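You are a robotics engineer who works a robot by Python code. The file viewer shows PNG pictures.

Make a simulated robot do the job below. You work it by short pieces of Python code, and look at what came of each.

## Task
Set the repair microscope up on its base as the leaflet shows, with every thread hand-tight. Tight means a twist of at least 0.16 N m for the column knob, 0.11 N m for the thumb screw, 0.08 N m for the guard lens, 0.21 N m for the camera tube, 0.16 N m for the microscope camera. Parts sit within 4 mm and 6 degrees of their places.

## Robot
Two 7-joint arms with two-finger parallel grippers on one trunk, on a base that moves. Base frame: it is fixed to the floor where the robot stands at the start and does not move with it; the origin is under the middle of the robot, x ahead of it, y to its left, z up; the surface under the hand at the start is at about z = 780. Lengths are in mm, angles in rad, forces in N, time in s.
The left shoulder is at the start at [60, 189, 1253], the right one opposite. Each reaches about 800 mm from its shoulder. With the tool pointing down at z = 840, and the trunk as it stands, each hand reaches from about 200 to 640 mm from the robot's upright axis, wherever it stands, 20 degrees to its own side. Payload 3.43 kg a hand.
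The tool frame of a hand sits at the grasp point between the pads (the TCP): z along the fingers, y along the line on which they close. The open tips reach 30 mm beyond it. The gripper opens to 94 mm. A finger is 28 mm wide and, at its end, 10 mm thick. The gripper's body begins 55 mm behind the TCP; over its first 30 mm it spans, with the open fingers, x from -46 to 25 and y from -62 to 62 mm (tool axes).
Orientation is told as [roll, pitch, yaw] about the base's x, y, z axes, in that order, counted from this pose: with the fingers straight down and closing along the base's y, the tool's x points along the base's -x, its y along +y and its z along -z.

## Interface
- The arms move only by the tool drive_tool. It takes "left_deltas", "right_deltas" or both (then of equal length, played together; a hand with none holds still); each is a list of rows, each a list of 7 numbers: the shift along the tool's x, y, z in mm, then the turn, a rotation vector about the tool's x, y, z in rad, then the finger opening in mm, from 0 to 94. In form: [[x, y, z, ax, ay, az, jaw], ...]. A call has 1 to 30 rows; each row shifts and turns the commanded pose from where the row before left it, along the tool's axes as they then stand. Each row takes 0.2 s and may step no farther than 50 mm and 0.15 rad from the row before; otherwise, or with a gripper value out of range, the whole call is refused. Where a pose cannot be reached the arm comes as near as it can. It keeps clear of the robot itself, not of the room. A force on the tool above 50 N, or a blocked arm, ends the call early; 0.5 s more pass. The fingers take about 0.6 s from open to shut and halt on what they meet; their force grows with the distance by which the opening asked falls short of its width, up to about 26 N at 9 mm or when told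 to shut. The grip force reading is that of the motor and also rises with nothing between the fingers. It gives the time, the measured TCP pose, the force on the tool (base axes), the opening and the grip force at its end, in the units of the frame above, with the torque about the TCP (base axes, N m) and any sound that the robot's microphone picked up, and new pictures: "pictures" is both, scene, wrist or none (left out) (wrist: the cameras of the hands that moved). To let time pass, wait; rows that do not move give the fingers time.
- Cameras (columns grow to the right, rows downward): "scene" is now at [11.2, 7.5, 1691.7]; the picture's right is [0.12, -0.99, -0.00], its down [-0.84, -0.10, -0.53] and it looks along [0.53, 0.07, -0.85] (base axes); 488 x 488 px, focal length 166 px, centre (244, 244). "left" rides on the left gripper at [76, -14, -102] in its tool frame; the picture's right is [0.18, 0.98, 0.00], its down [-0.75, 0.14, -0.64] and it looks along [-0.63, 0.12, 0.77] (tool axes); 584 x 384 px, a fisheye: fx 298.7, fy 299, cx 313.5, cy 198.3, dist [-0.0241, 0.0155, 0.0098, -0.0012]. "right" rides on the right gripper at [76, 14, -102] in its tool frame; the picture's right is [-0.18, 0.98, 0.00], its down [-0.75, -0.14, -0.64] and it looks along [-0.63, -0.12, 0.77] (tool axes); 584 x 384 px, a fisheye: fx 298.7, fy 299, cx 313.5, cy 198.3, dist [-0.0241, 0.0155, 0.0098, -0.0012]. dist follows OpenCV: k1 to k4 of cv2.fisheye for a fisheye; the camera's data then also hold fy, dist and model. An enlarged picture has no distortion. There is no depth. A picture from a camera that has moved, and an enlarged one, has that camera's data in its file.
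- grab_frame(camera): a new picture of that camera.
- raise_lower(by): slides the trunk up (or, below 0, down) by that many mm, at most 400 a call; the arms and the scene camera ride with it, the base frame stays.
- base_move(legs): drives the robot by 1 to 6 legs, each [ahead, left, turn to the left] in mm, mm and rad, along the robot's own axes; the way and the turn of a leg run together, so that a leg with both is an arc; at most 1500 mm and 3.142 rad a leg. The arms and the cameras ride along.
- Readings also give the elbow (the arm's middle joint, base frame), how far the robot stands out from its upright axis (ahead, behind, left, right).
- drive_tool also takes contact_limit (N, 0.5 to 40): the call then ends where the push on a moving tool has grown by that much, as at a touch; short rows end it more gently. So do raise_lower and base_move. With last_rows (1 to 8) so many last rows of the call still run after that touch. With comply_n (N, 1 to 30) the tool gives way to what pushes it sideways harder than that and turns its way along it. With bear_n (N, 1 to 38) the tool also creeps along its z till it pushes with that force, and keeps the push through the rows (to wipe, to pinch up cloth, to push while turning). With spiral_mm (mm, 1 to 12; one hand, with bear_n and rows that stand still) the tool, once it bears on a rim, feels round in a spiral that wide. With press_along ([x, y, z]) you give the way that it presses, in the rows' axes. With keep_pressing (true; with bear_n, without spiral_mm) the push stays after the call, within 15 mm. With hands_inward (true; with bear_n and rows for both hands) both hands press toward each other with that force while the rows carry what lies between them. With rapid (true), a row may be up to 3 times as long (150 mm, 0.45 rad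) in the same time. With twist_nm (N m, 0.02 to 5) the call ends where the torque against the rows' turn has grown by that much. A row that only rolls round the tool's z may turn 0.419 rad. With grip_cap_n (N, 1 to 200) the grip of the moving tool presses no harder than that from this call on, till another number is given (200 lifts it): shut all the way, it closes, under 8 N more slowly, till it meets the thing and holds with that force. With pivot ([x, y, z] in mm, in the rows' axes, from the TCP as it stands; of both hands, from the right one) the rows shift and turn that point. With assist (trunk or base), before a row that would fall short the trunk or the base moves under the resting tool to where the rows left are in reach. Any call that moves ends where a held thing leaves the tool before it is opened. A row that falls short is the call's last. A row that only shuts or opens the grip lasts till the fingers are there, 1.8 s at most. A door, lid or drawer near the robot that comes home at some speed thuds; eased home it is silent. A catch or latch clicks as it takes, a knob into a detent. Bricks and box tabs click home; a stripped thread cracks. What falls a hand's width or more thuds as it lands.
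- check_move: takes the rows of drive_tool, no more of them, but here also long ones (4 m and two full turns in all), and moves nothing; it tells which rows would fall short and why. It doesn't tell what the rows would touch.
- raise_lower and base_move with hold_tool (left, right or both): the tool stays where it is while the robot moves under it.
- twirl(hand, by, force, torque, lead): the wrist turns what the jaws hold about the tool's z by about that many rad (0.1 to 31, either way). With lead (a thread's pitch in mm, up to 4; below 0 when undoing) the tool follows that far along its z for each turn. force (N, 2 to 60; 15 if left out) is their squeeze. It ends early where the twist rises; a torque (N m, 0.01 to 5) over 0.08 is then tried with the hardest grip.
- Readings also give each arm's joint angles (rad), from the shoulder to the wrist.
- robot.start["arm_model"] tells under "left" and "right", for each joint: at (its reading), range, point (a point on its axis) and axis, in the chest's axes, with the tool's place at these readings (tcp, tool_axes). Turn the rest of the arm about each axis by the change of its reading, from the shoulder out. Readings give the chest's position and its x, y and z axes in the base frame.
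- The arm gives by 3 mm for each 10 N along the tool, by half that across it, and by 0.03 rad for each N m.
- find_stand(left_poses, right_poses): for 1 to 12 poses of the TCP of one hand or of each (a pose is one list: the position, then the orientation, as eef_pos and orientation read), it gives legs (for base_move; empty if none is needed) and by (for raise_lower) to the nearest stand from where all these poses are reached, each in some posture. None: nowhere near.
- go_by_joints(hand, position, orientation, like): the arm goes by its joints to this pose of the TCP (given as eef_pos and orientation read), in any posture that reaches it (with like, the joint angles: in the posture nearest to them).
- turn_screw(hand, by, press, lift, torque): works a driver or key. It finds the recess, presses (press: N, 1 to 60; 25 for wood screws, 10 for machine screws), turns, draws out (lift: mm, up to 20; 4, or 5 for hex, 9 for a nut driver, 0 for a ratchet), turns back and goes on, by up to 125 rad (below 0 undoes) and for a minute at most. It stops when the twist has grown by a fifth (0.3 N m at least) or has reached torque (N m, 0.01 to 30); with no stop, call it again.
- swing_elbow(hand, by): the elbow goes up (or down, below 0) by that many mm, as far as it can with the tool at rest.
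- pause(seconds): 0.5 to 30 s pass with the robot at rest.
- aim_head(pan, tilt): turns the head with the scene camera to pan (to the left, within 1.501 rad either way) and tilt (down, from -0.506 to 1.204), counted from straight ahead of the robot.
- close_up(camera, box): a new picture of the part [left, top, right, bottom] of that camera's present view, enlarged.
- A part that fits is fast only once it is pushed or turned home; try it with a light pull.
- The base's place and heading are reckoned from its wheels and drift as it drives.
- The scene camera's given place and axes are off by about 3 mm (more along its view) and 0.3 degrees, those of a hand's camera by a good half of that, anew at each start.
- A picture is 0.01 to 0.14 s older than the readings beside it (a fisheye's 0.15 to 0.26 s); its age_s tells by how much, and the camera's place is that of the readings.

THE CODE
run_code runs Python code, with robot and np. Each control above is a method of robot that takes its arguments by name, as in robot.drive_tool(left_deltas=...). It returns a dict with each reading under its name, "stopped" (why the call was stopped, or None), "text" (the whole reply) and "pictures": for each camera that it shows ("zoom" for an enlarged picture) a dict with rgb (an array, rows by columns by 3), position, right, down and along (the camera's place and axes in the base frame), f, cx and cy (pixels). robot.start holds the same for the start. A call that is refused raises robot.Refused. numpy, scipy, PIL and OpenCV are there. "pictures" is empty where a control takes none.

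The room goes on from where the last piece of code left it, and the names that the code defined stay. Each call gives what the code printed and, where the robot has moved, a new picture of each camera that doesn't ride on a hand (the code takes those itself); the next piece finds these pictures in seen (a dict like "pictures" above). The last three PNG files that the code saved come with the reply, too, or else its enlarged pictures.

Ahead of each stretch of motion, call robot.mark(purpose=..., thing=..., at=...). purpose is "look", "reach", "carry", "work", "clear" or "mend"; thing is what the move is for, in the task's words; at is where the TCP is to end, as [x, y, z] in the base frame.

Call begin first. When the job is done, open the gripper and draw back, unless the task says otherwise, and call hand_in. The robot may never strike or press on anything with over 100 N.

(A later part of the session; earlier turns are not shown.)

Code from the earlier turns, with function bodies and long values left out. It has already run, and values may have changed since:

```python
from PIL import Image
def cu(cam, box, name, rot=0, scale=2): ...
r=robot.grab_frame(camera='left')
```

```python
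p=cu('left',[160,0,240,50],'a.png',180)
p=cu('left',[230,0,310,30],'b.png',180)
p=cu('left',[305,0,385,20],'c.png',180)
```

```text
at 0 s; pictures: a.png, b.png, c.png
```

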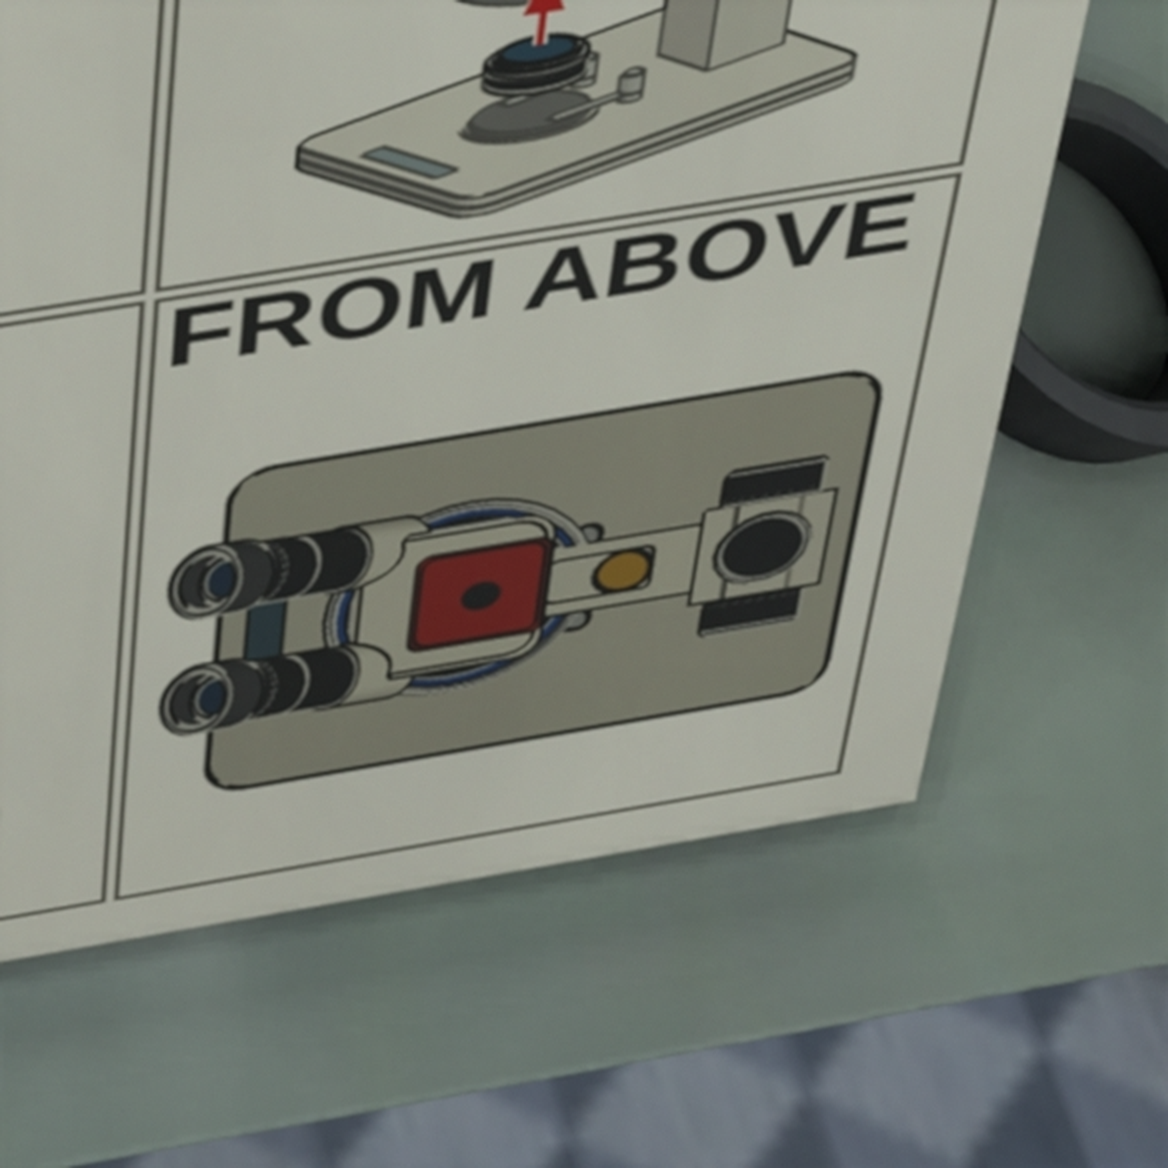

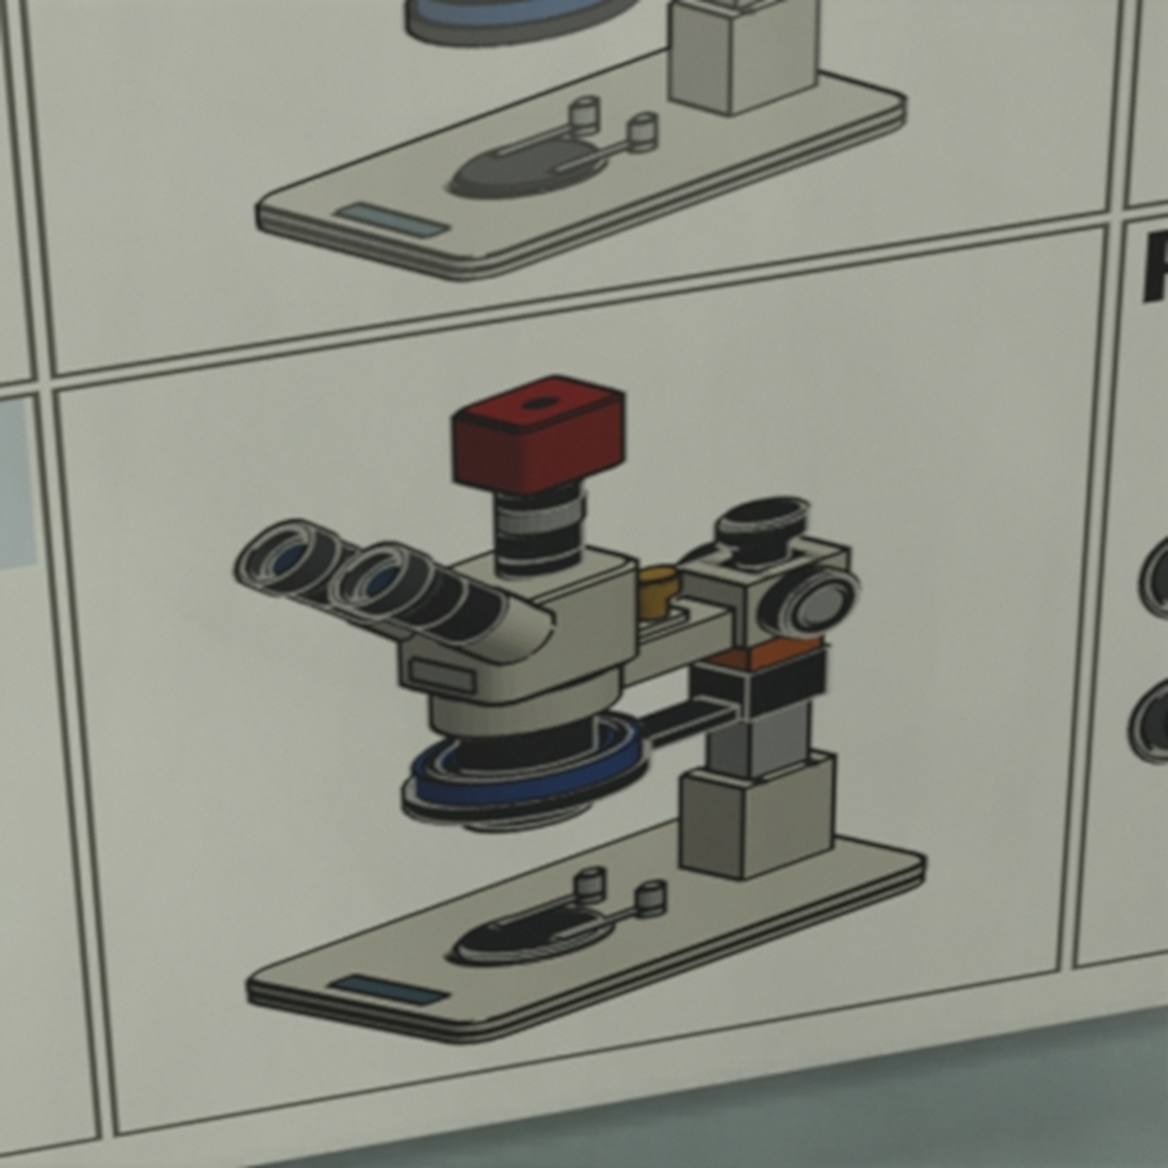

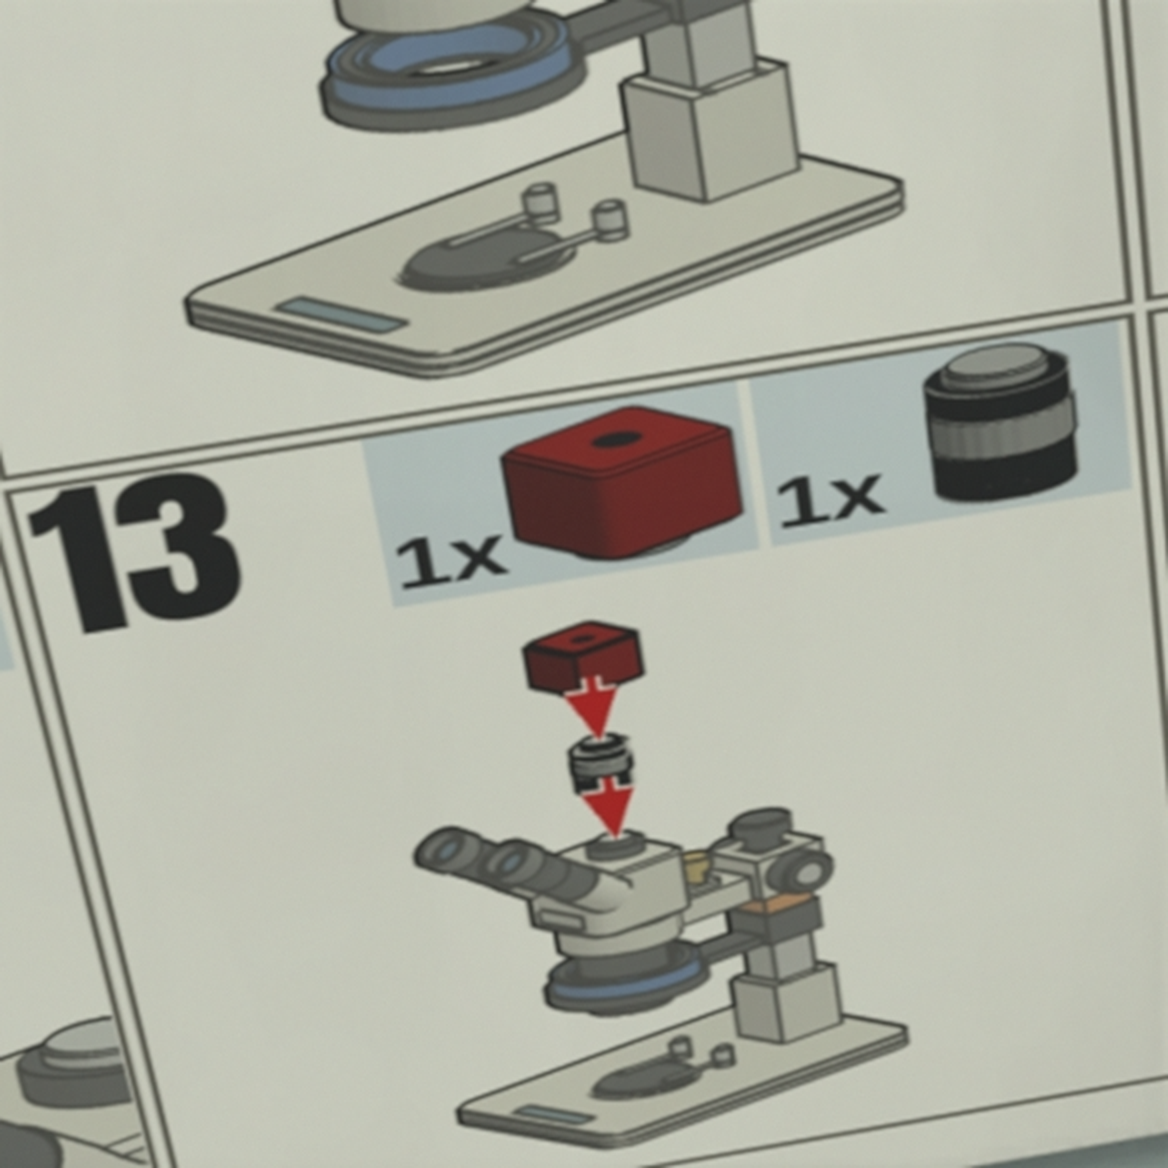

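```python
p=cu('left',[385,0,455,5],'a.png',180)
p=cu('scene',[215,218,255,258],'b.png',0)
p=cu('scene',[160,180,244,264],'c.png',0)
```

```text
at 0 s; pictures: a.png, b.png, c.png
```

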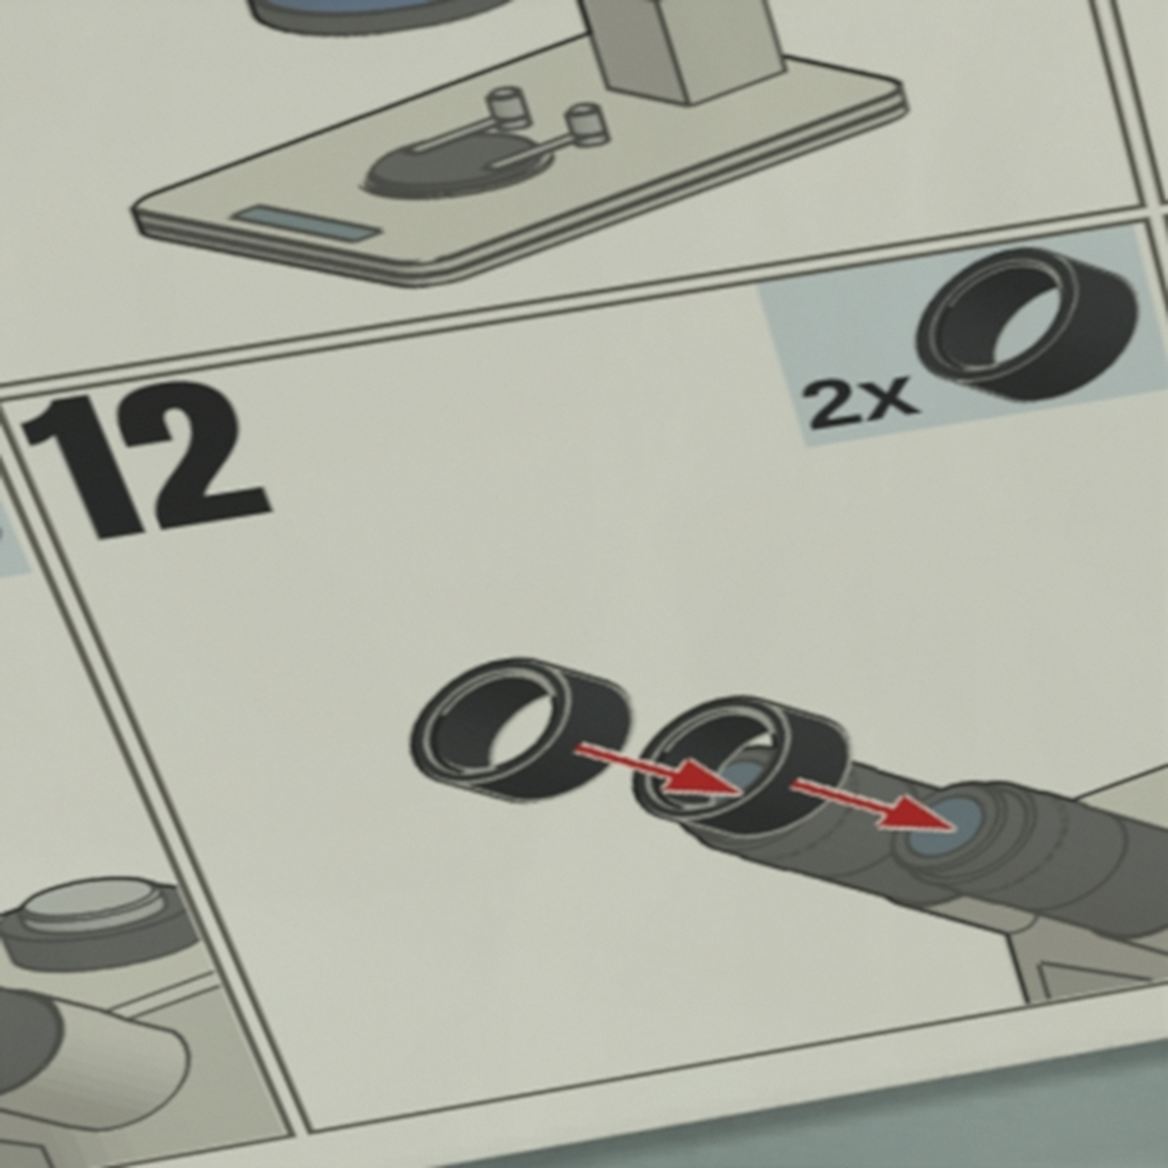

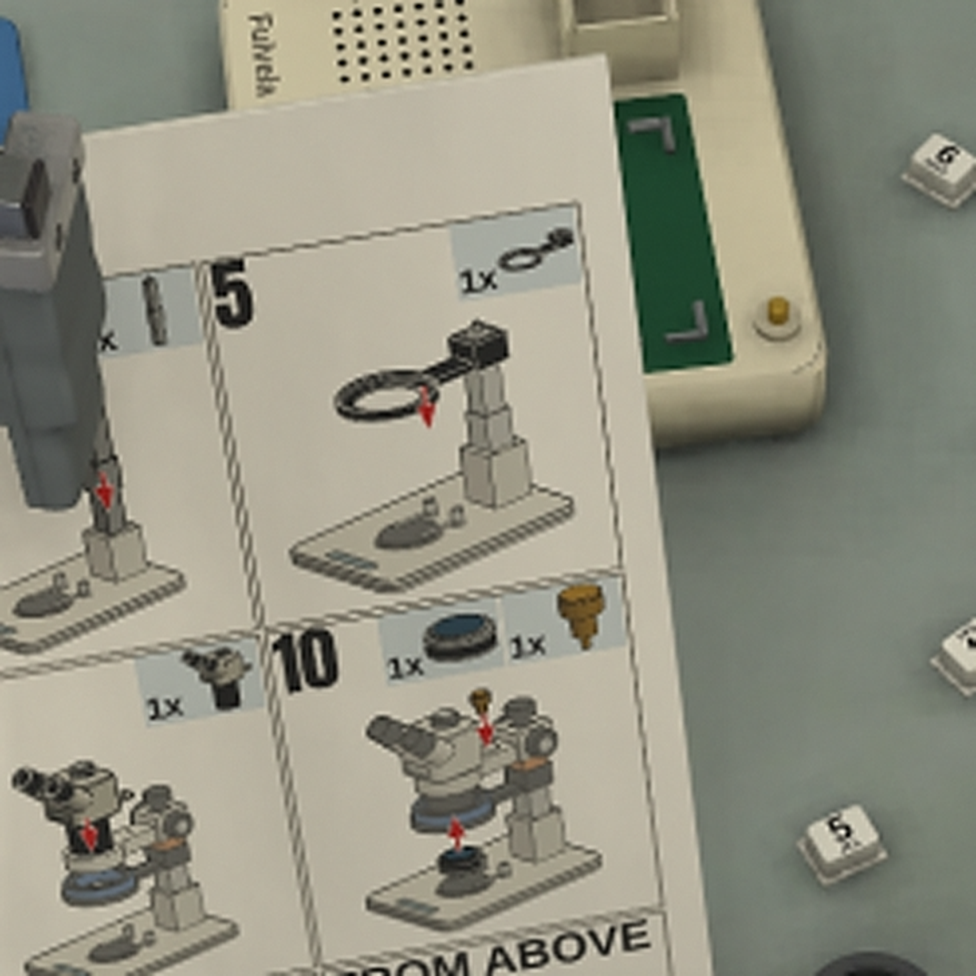

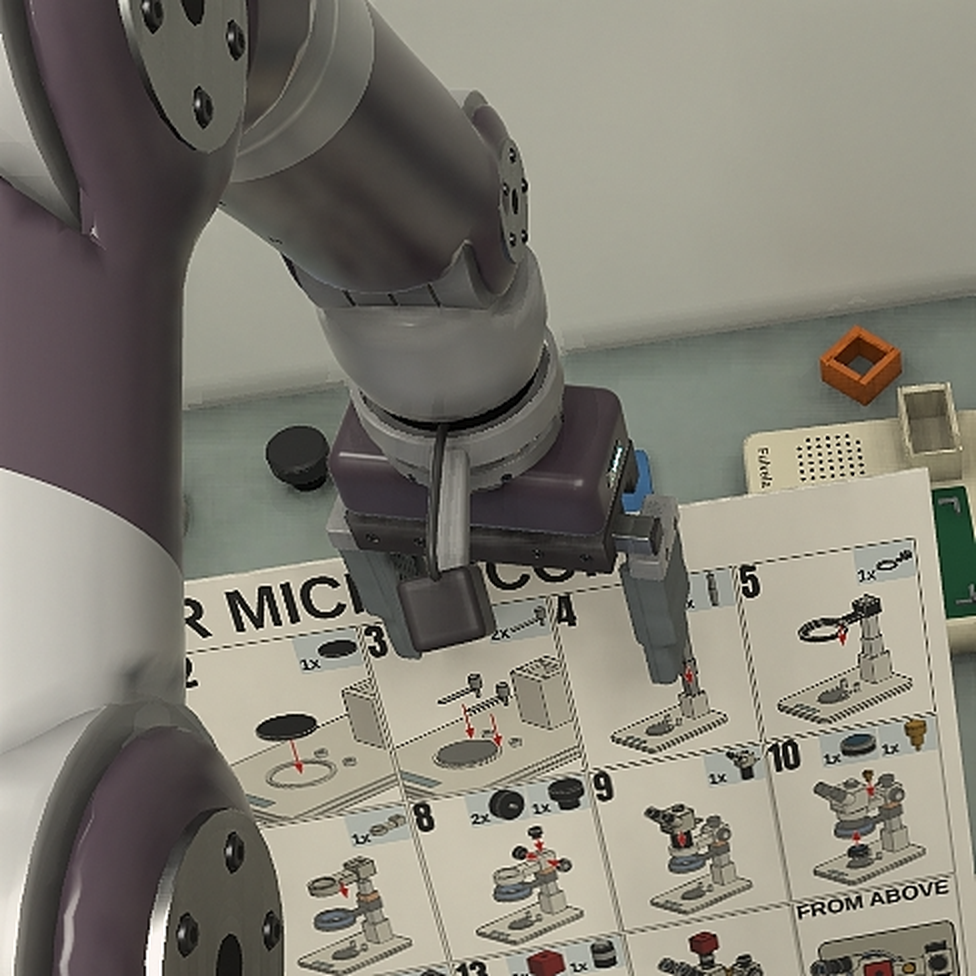

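```python
p=cu('scene',[245,180,315,250],'a.png',0)
p=cu('scene',[290,175,360,245],'b.png',0)
p=cu('scene',[250,215,350,275],'c.png',0)
```

```text
at 0 s; pictures: a.png, b.png, c.png
```

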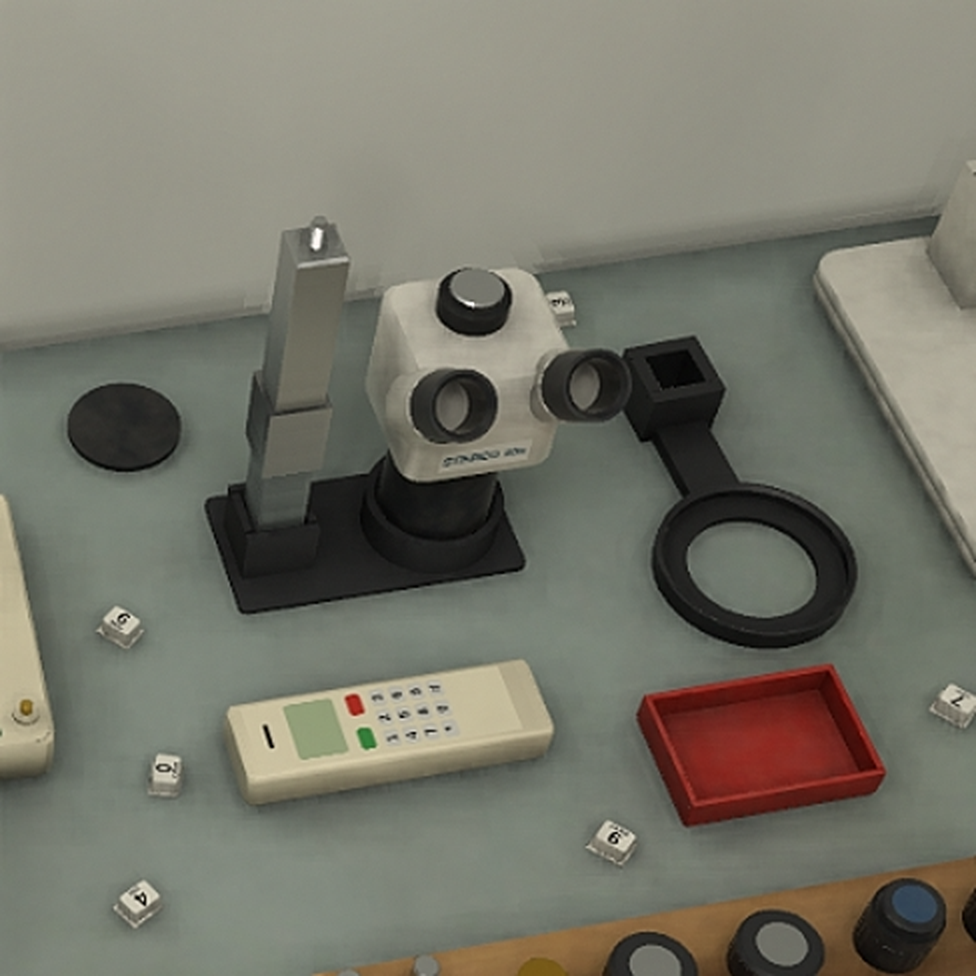

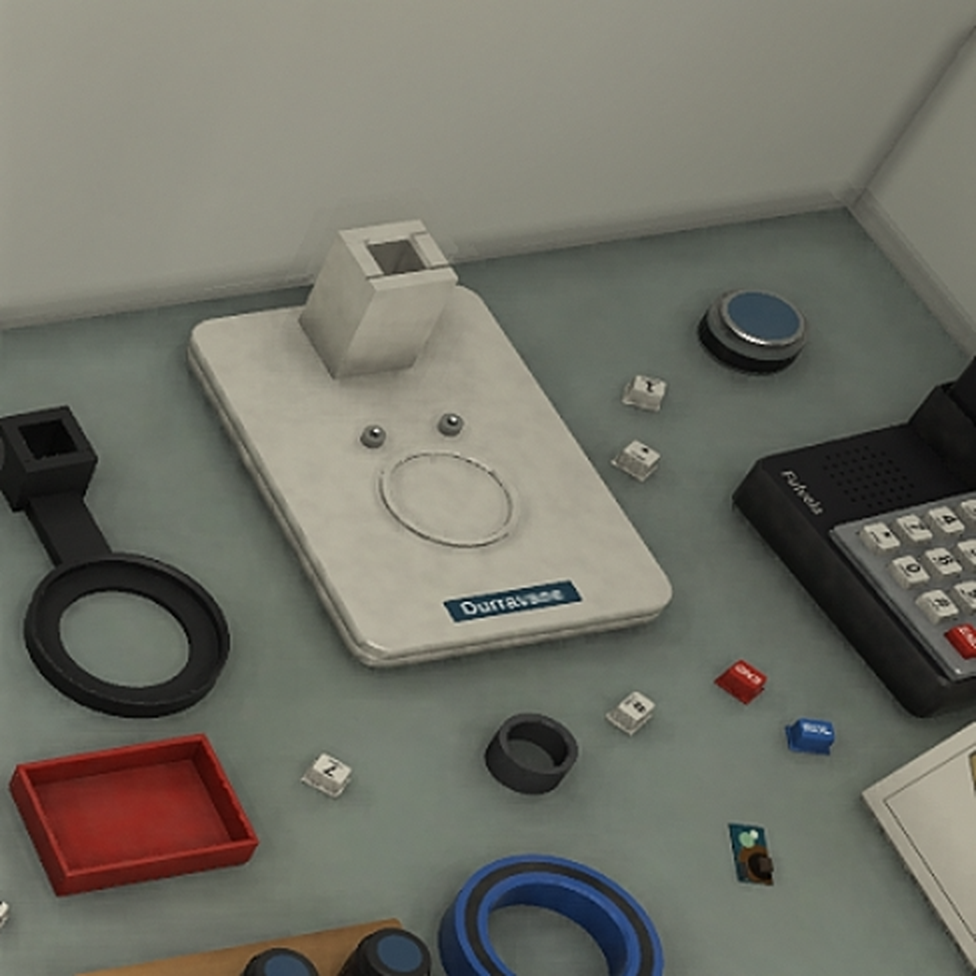

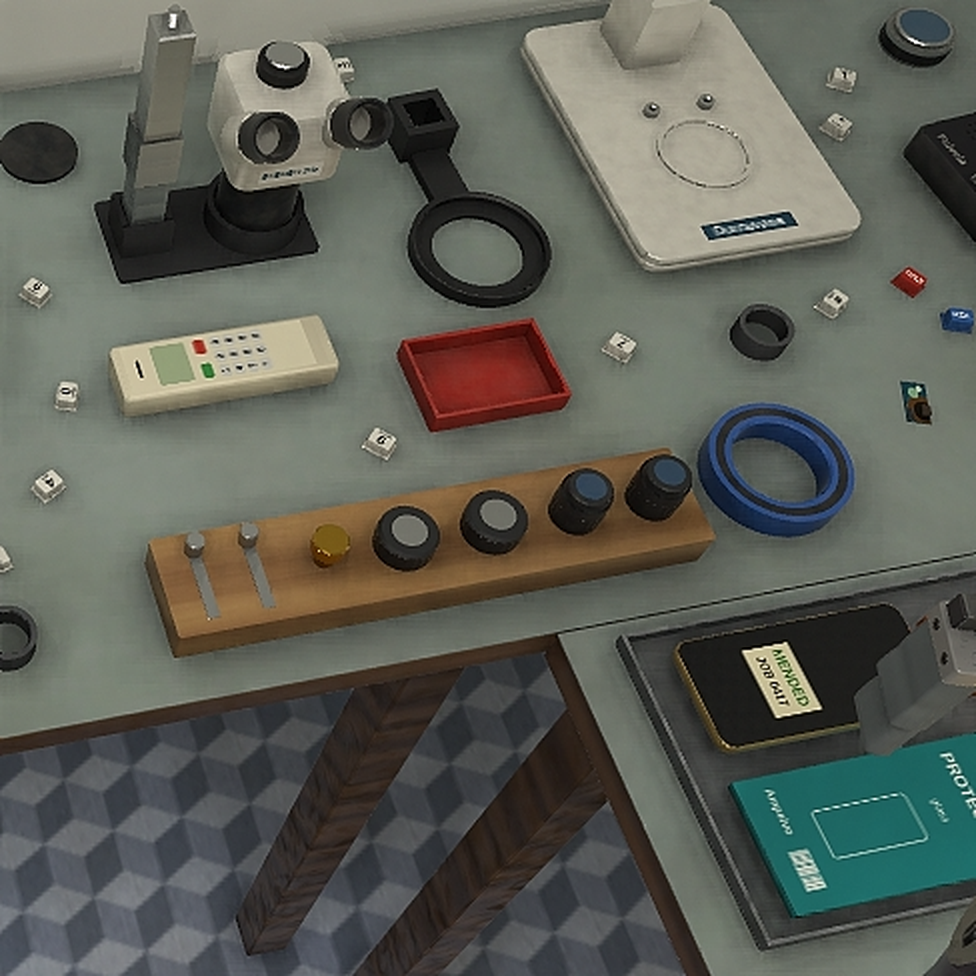

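```python
p=cu('scene',[50,180,170,300],'a.png',0)
p=cu('scene',[330,170,430,270],'b.png',0)
p=cu('left',[400,170,584,340],'c.png',180)
```

```text
at 0 s; pictures: a.png, b.png, c.png
```

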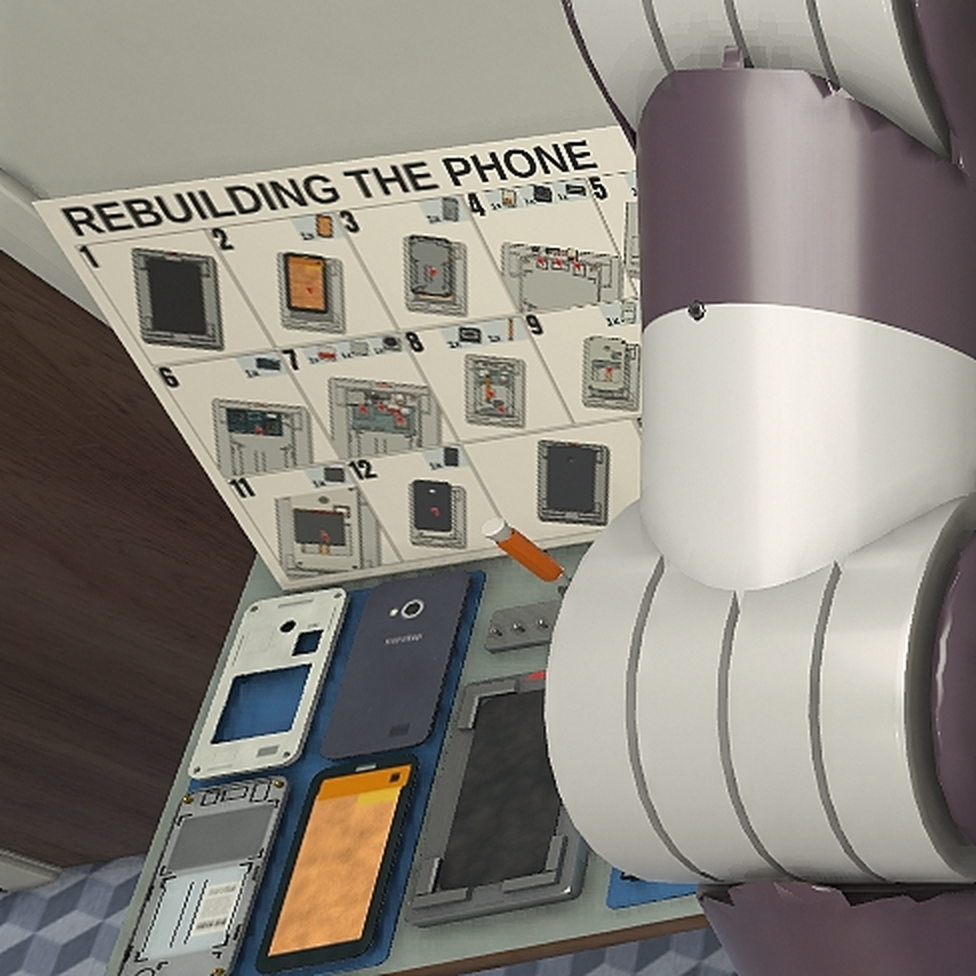

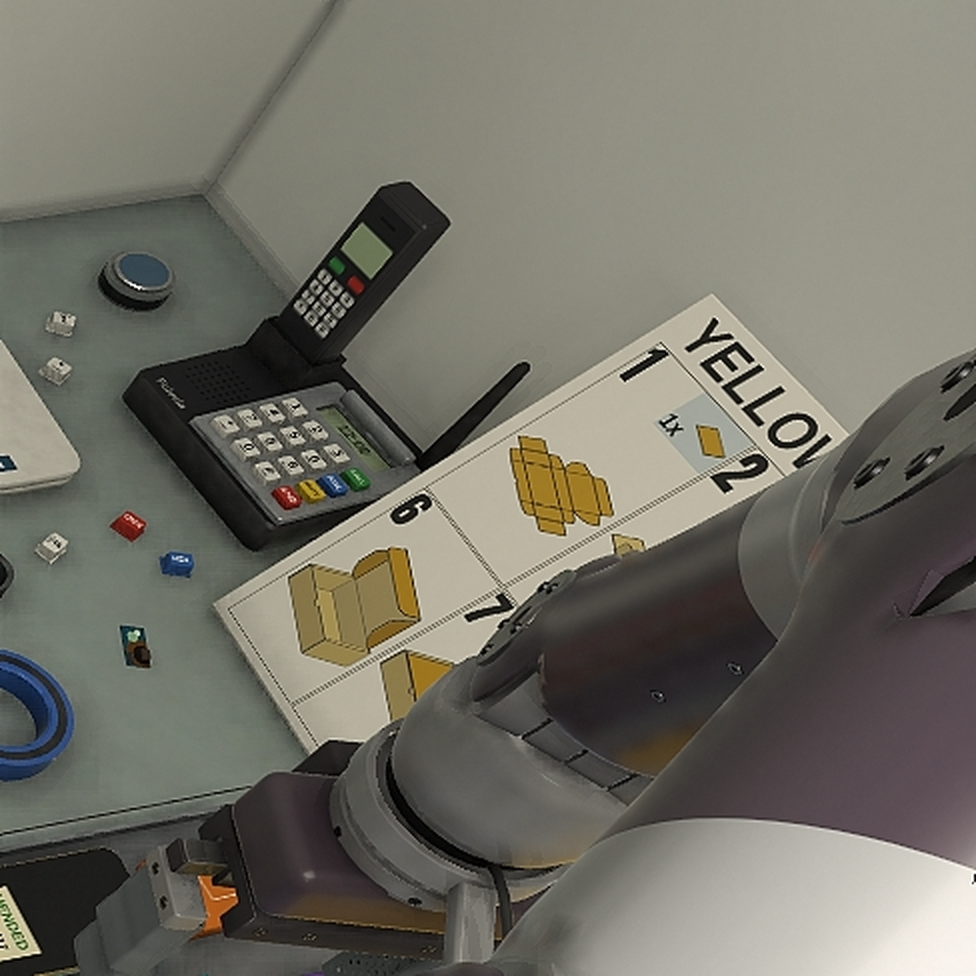

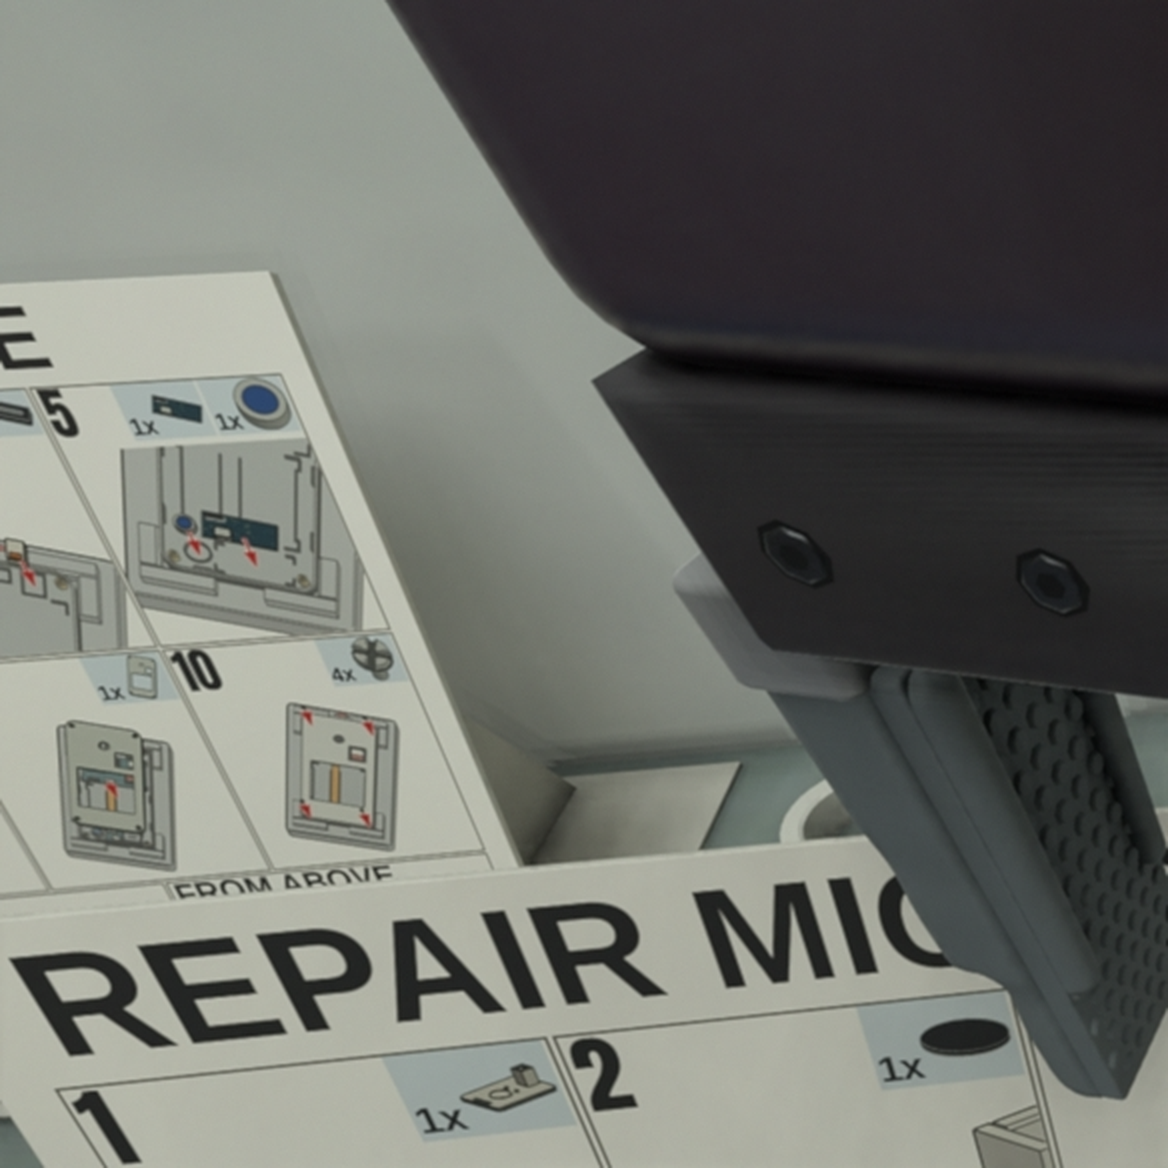

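```python
import cv2
from scipy.spatial.transform import Rotation as Rot
from scipy.optimize import least_squares
np.set_printoptions(precision=2, suppress=True, linewidth=160)
def camR(p): return np.array([p['right'],p['down'],p['along']],float)
def proj(p,P):
    P=np.atleast_2d(np.asarray(P,float)); c=(P-np.array(p['position']))@camR(p).T
    if 'dist' in p and p.get('dist') is not None:
        r=np.hypot(c[:,0],c[:,1]); th=np.arctan2(r,c[:,2]); k=p['dist']
        td=th*(1+k[0]*th**2+k[1]*th**4+k[2]*th**6+k[3]*th**8); s=td/np.maximum(r,1e-9)
        return np.c_[p['f']*c[:,0]*s+p['cx'], p['fy']*c[:,1]*s+p['cy']]
    return np.c_[p['f']*c[:,0]/c[:,2]+p['cx'], p['f']*c[:,1]/c[:,2]+p['cy']]
def ray(p,u,v):
    if 'dist' in p and p.get('dist') is not None:
        x=(u-p['cx'])/p['f']; y=(v-p['cy'])/p['fy']; td=np.hypot(x,y); th=td; k=p['dist']
        for _ in range(30): th=td/(1+k[0]*th**2+k[1]*th**4+k[2]*th**6+k[3]*th**8)
        d=np.array([x/td*np.sin(th),y/td*np.sin(th),np.cos(th)])
    else: d=np.array([(u-p['cx'])/p['f'],(v-p['cy'])/p['f'],1.])
    d=camR(p).T@d; return d/np.linalg.norm(d)
def hit(p,u,v,z):
    d=ray(p,u,v); o=np.array(p['position'],float); return o+d*(z-o[2])/d[2]
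def ortho(ps,z,xr,yr,s=2,grid=50):
    xs=np.arange(xr[1],xr[0],-1/s); ys=np.arange(yr[1],yr[0],-1/s)
    Y,X=np.meshgrid(ys,xs); P=np.c_[X.ravel(),Y.ravel(),np.full(X.size,z)]
    out=np.zeros(X.shape+(3,),np.uint8)
    for p in ps:
        uv=proj(p,P).astype(np.float32).reshape(X.shape+(2,))
        im=cv2.remap(p['rgb'],uv[...,0],uv[...,1],cv2.INTER_CUBIC)
        h,w=p['rgb'].shape[:2]; m=(uv[...,0]>1)&(uv[...,0]<w-2)&(uv[...,1]>1)&(uv[...,1]<h-2)
        out[m]=im[m]
    if grid:
        ov=out.copy()
        for x in np.arange(np.ceil(xr[0]/grid)*grid,xr[1],grid):
            v=int((xr[1]-x)*s); cv2.line(ov,(0,v),(ov.shape[1],v),(255,255,0),1); cv2.putText(out,str(int(x)),(2,v-2),0,0.45,(255,255,0),1);cv2.putText(ov,str(int(x)),(2,v-2),0,0.45,(255,255,0),1)
        for y in np.arange(np.ceil(yr[0]/grid)*grid,yr[1],grid):
            u=int((yr[1]-y)*s); cv2.line(ov,(u,0),(u,ov.shape[0]),(255,255,0),1); cv2.putText(out,str(int(y)),(u+2,12),0,0.45,(255,255,0),1);cv2.putText(ov,str(int(y)),(u+2,12),0,0.45,(255,255,0),1)
        out=cv2.addWeighted(out,0.7,ov,0.3,0)
    return out
def Z(cam,box): return robot.close_up(camera=cam,box=[int(b) for b in box])['pictures']['zoom']
S0=[Z('scene',[x,y,x+82,y+82]) for y in (170,230) for x in (100,160,220,280,330)]
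Image.fromarray(ortho(S0,780,(250,950),(-750,650),1.3)).save('a.png')
print({k:v for k,v in robot.grab_frame(camera='left')['pictures']['left'].items() if k!='rgb'})
print({k:v for k,v in Z('left',[100,100,200,200]).items() if k!='rgb'})
```

```text
{'position': array([ 365.3,  218. , 1174.8]), 'right': array([-0.18,  0.98,  0.  ]), 'down': array([0.75, 0.14, 0.64]), 'along': array([ 0.63,  0.12, -0.77]), 'f': 298.7, 'cx': 313.5, 'cy': 198.3, 'fy': 299.0, 'dist': array([-0.02,  0.02,  0.01, -0.  ]), 'model': 'fisheye', 'age_s': 0.178}
{'position': array([ 365.3,  218. , 1174.8]), 'right': array([-0.18,  0.98,  0.  ]), 'down': array([0.75, 0.14, 0.64]), 'along': array([ 0.63,  0.12, -0.77]), 'f': 1123.0, 'cx': 1033.8, 'cy': 525.6, 'age_s': 0.178}
at 0 s; pictures: a.png
```

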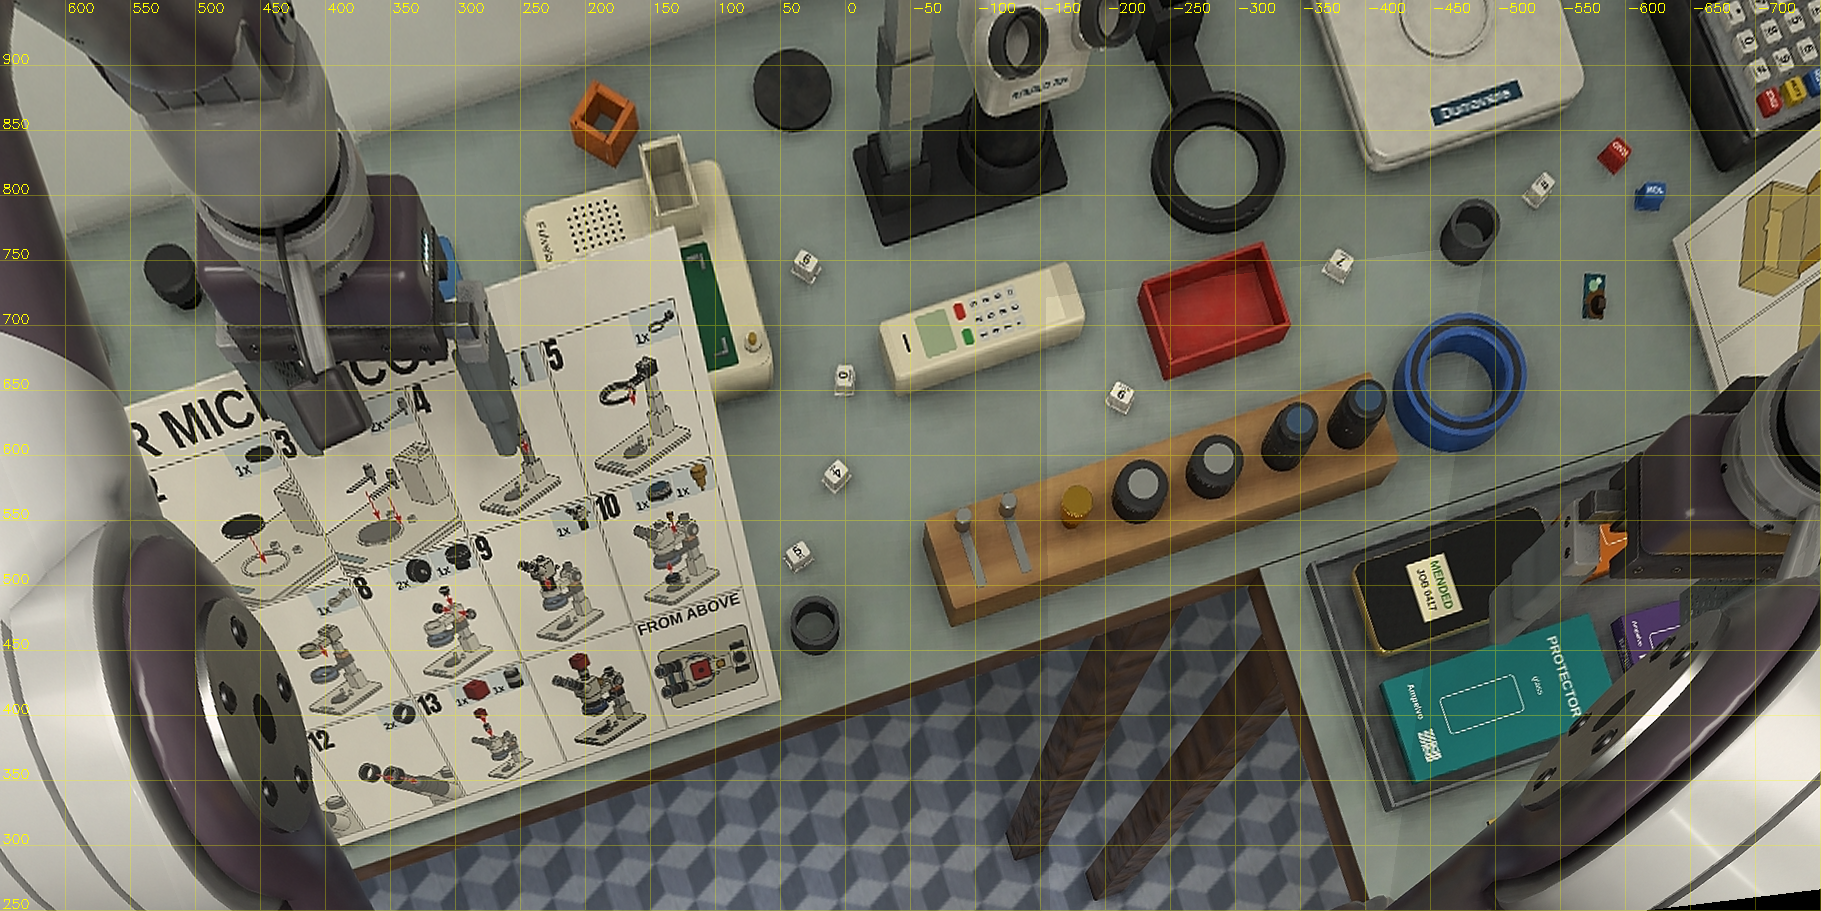

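```python
TH=np.radians(18.3)
def B2W(u,v,z=None):
    x=u*np.cos(TH)-v*np.sin(TH); y=u*np.sin(TH)+v*np.cos(TH)
    return np.array([x,y]) if z is None else np.array([x,y,z])
def W2B(P):
    P=np.asarray(P,float); u=P[...,0]*np.cos(TH)+P[...,1]*np.sin(TH); v=-P[...,0]*np.sin(TH)+P[...,1]*np.cos(TH)
    return np.stack([u,v]+([P[...,2]] if P.shape[-1]==3 else []),-1)
def orthoB(ps,z,xr,yr,s=2,grid=50):
    xs=np.arange(xr[1],xr[0],-1/s); ys=np.arange(yr[1],yr[0],-1/s)
    Y,X=np.meshgrid(ys,xs); W=B2W(X.ravel(),Y.ravel()); P=np.c_[W[0],W[1],np.full(X.size,z)]
    out=np.zeros(X.shape+(3,),np.uint8)
    for p in ps:
        uv=proj(p,P).astype(np.float32).reshape(X.shape+(2,))
        front=(((P-np.array(p['position']))@np.array(p['along']))>0).reshape(X.shape)
        im=cv2.remap(p['rgb'],uv[...,0],uv[...,1],cv2.INTER_CUBIC)
        h,w=p['rgb'].shape[:2]; m=(uv[...,0]>1)&(uv[...,0]<w-2)&(uv[...,1]>1)&(uv[...,1]<h-2)&front
        out[m]=im[m]
    if grid:
        ov=out.copy()
        for x in np.arange(np.ceil(xr[0]/grid)*grid,xr[1],grid):
            v=int(round((xr[1]-x)*s)); cv2.line(ov,(0,v),(ov.shape[1],v),(255,255,0),1)
            for o in (out,ov): cv2.putText(o,str(int(x)),(2,v-2),0,0.45,(255,255,0),1)
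        for y in np.arange(np.ceil(yr[0]/grid)*grid,yr[1],grid):
            u=int(round((yr[1]-y)*s)); cv2.line(ov,(u,0),(u,ov.shape[0]),(255,255,0),1)
            for o in (out,ov): cv2.putText(o,str(int(y)),(u+2,12),0,0.45,(255,255,0),1)
        out=cv2.addWeighted(out,0.7,ov,0.3,0)
    return out
full=robot.grab_frame(camera='scene')['pictures']['scene']
Image.fromarray(orthoB([full]+S0,780,(300,1050),(-1100,400),1.25)).save('a.png')
Image.fromarray(orthoB([full],0,(-900,1000),(-1200,1200),0.5,200)).save('b.png')
for P in ([915,-452,830],[1010,-420,1000]):
    for h in ('left_poses','right_poses'):
        print(P,h,robot.find_stand(**{h:[P+[0,0,0.32]]})['text'])
```

```text
[915, -452, 830] left_poses legs: [[225.0, -450.0, 0.0], [0.0, 0.0, -1.047]]
by: -200.0
[915, -452, 830] right_poses legs: [[375.0, -75.0, 0.0], [0.0, 0.0, 0.524]]
by: -100.0
[1010, -420, 1000] left_poses legs: None
by: None
[1010, -420, 1000] right_poses legs: [[450.0, 0.0, 0.0], [0.0, 0.0, 0.524]]
by: 0.0
at 0 s; pictures: scene, a.png, b.png
```

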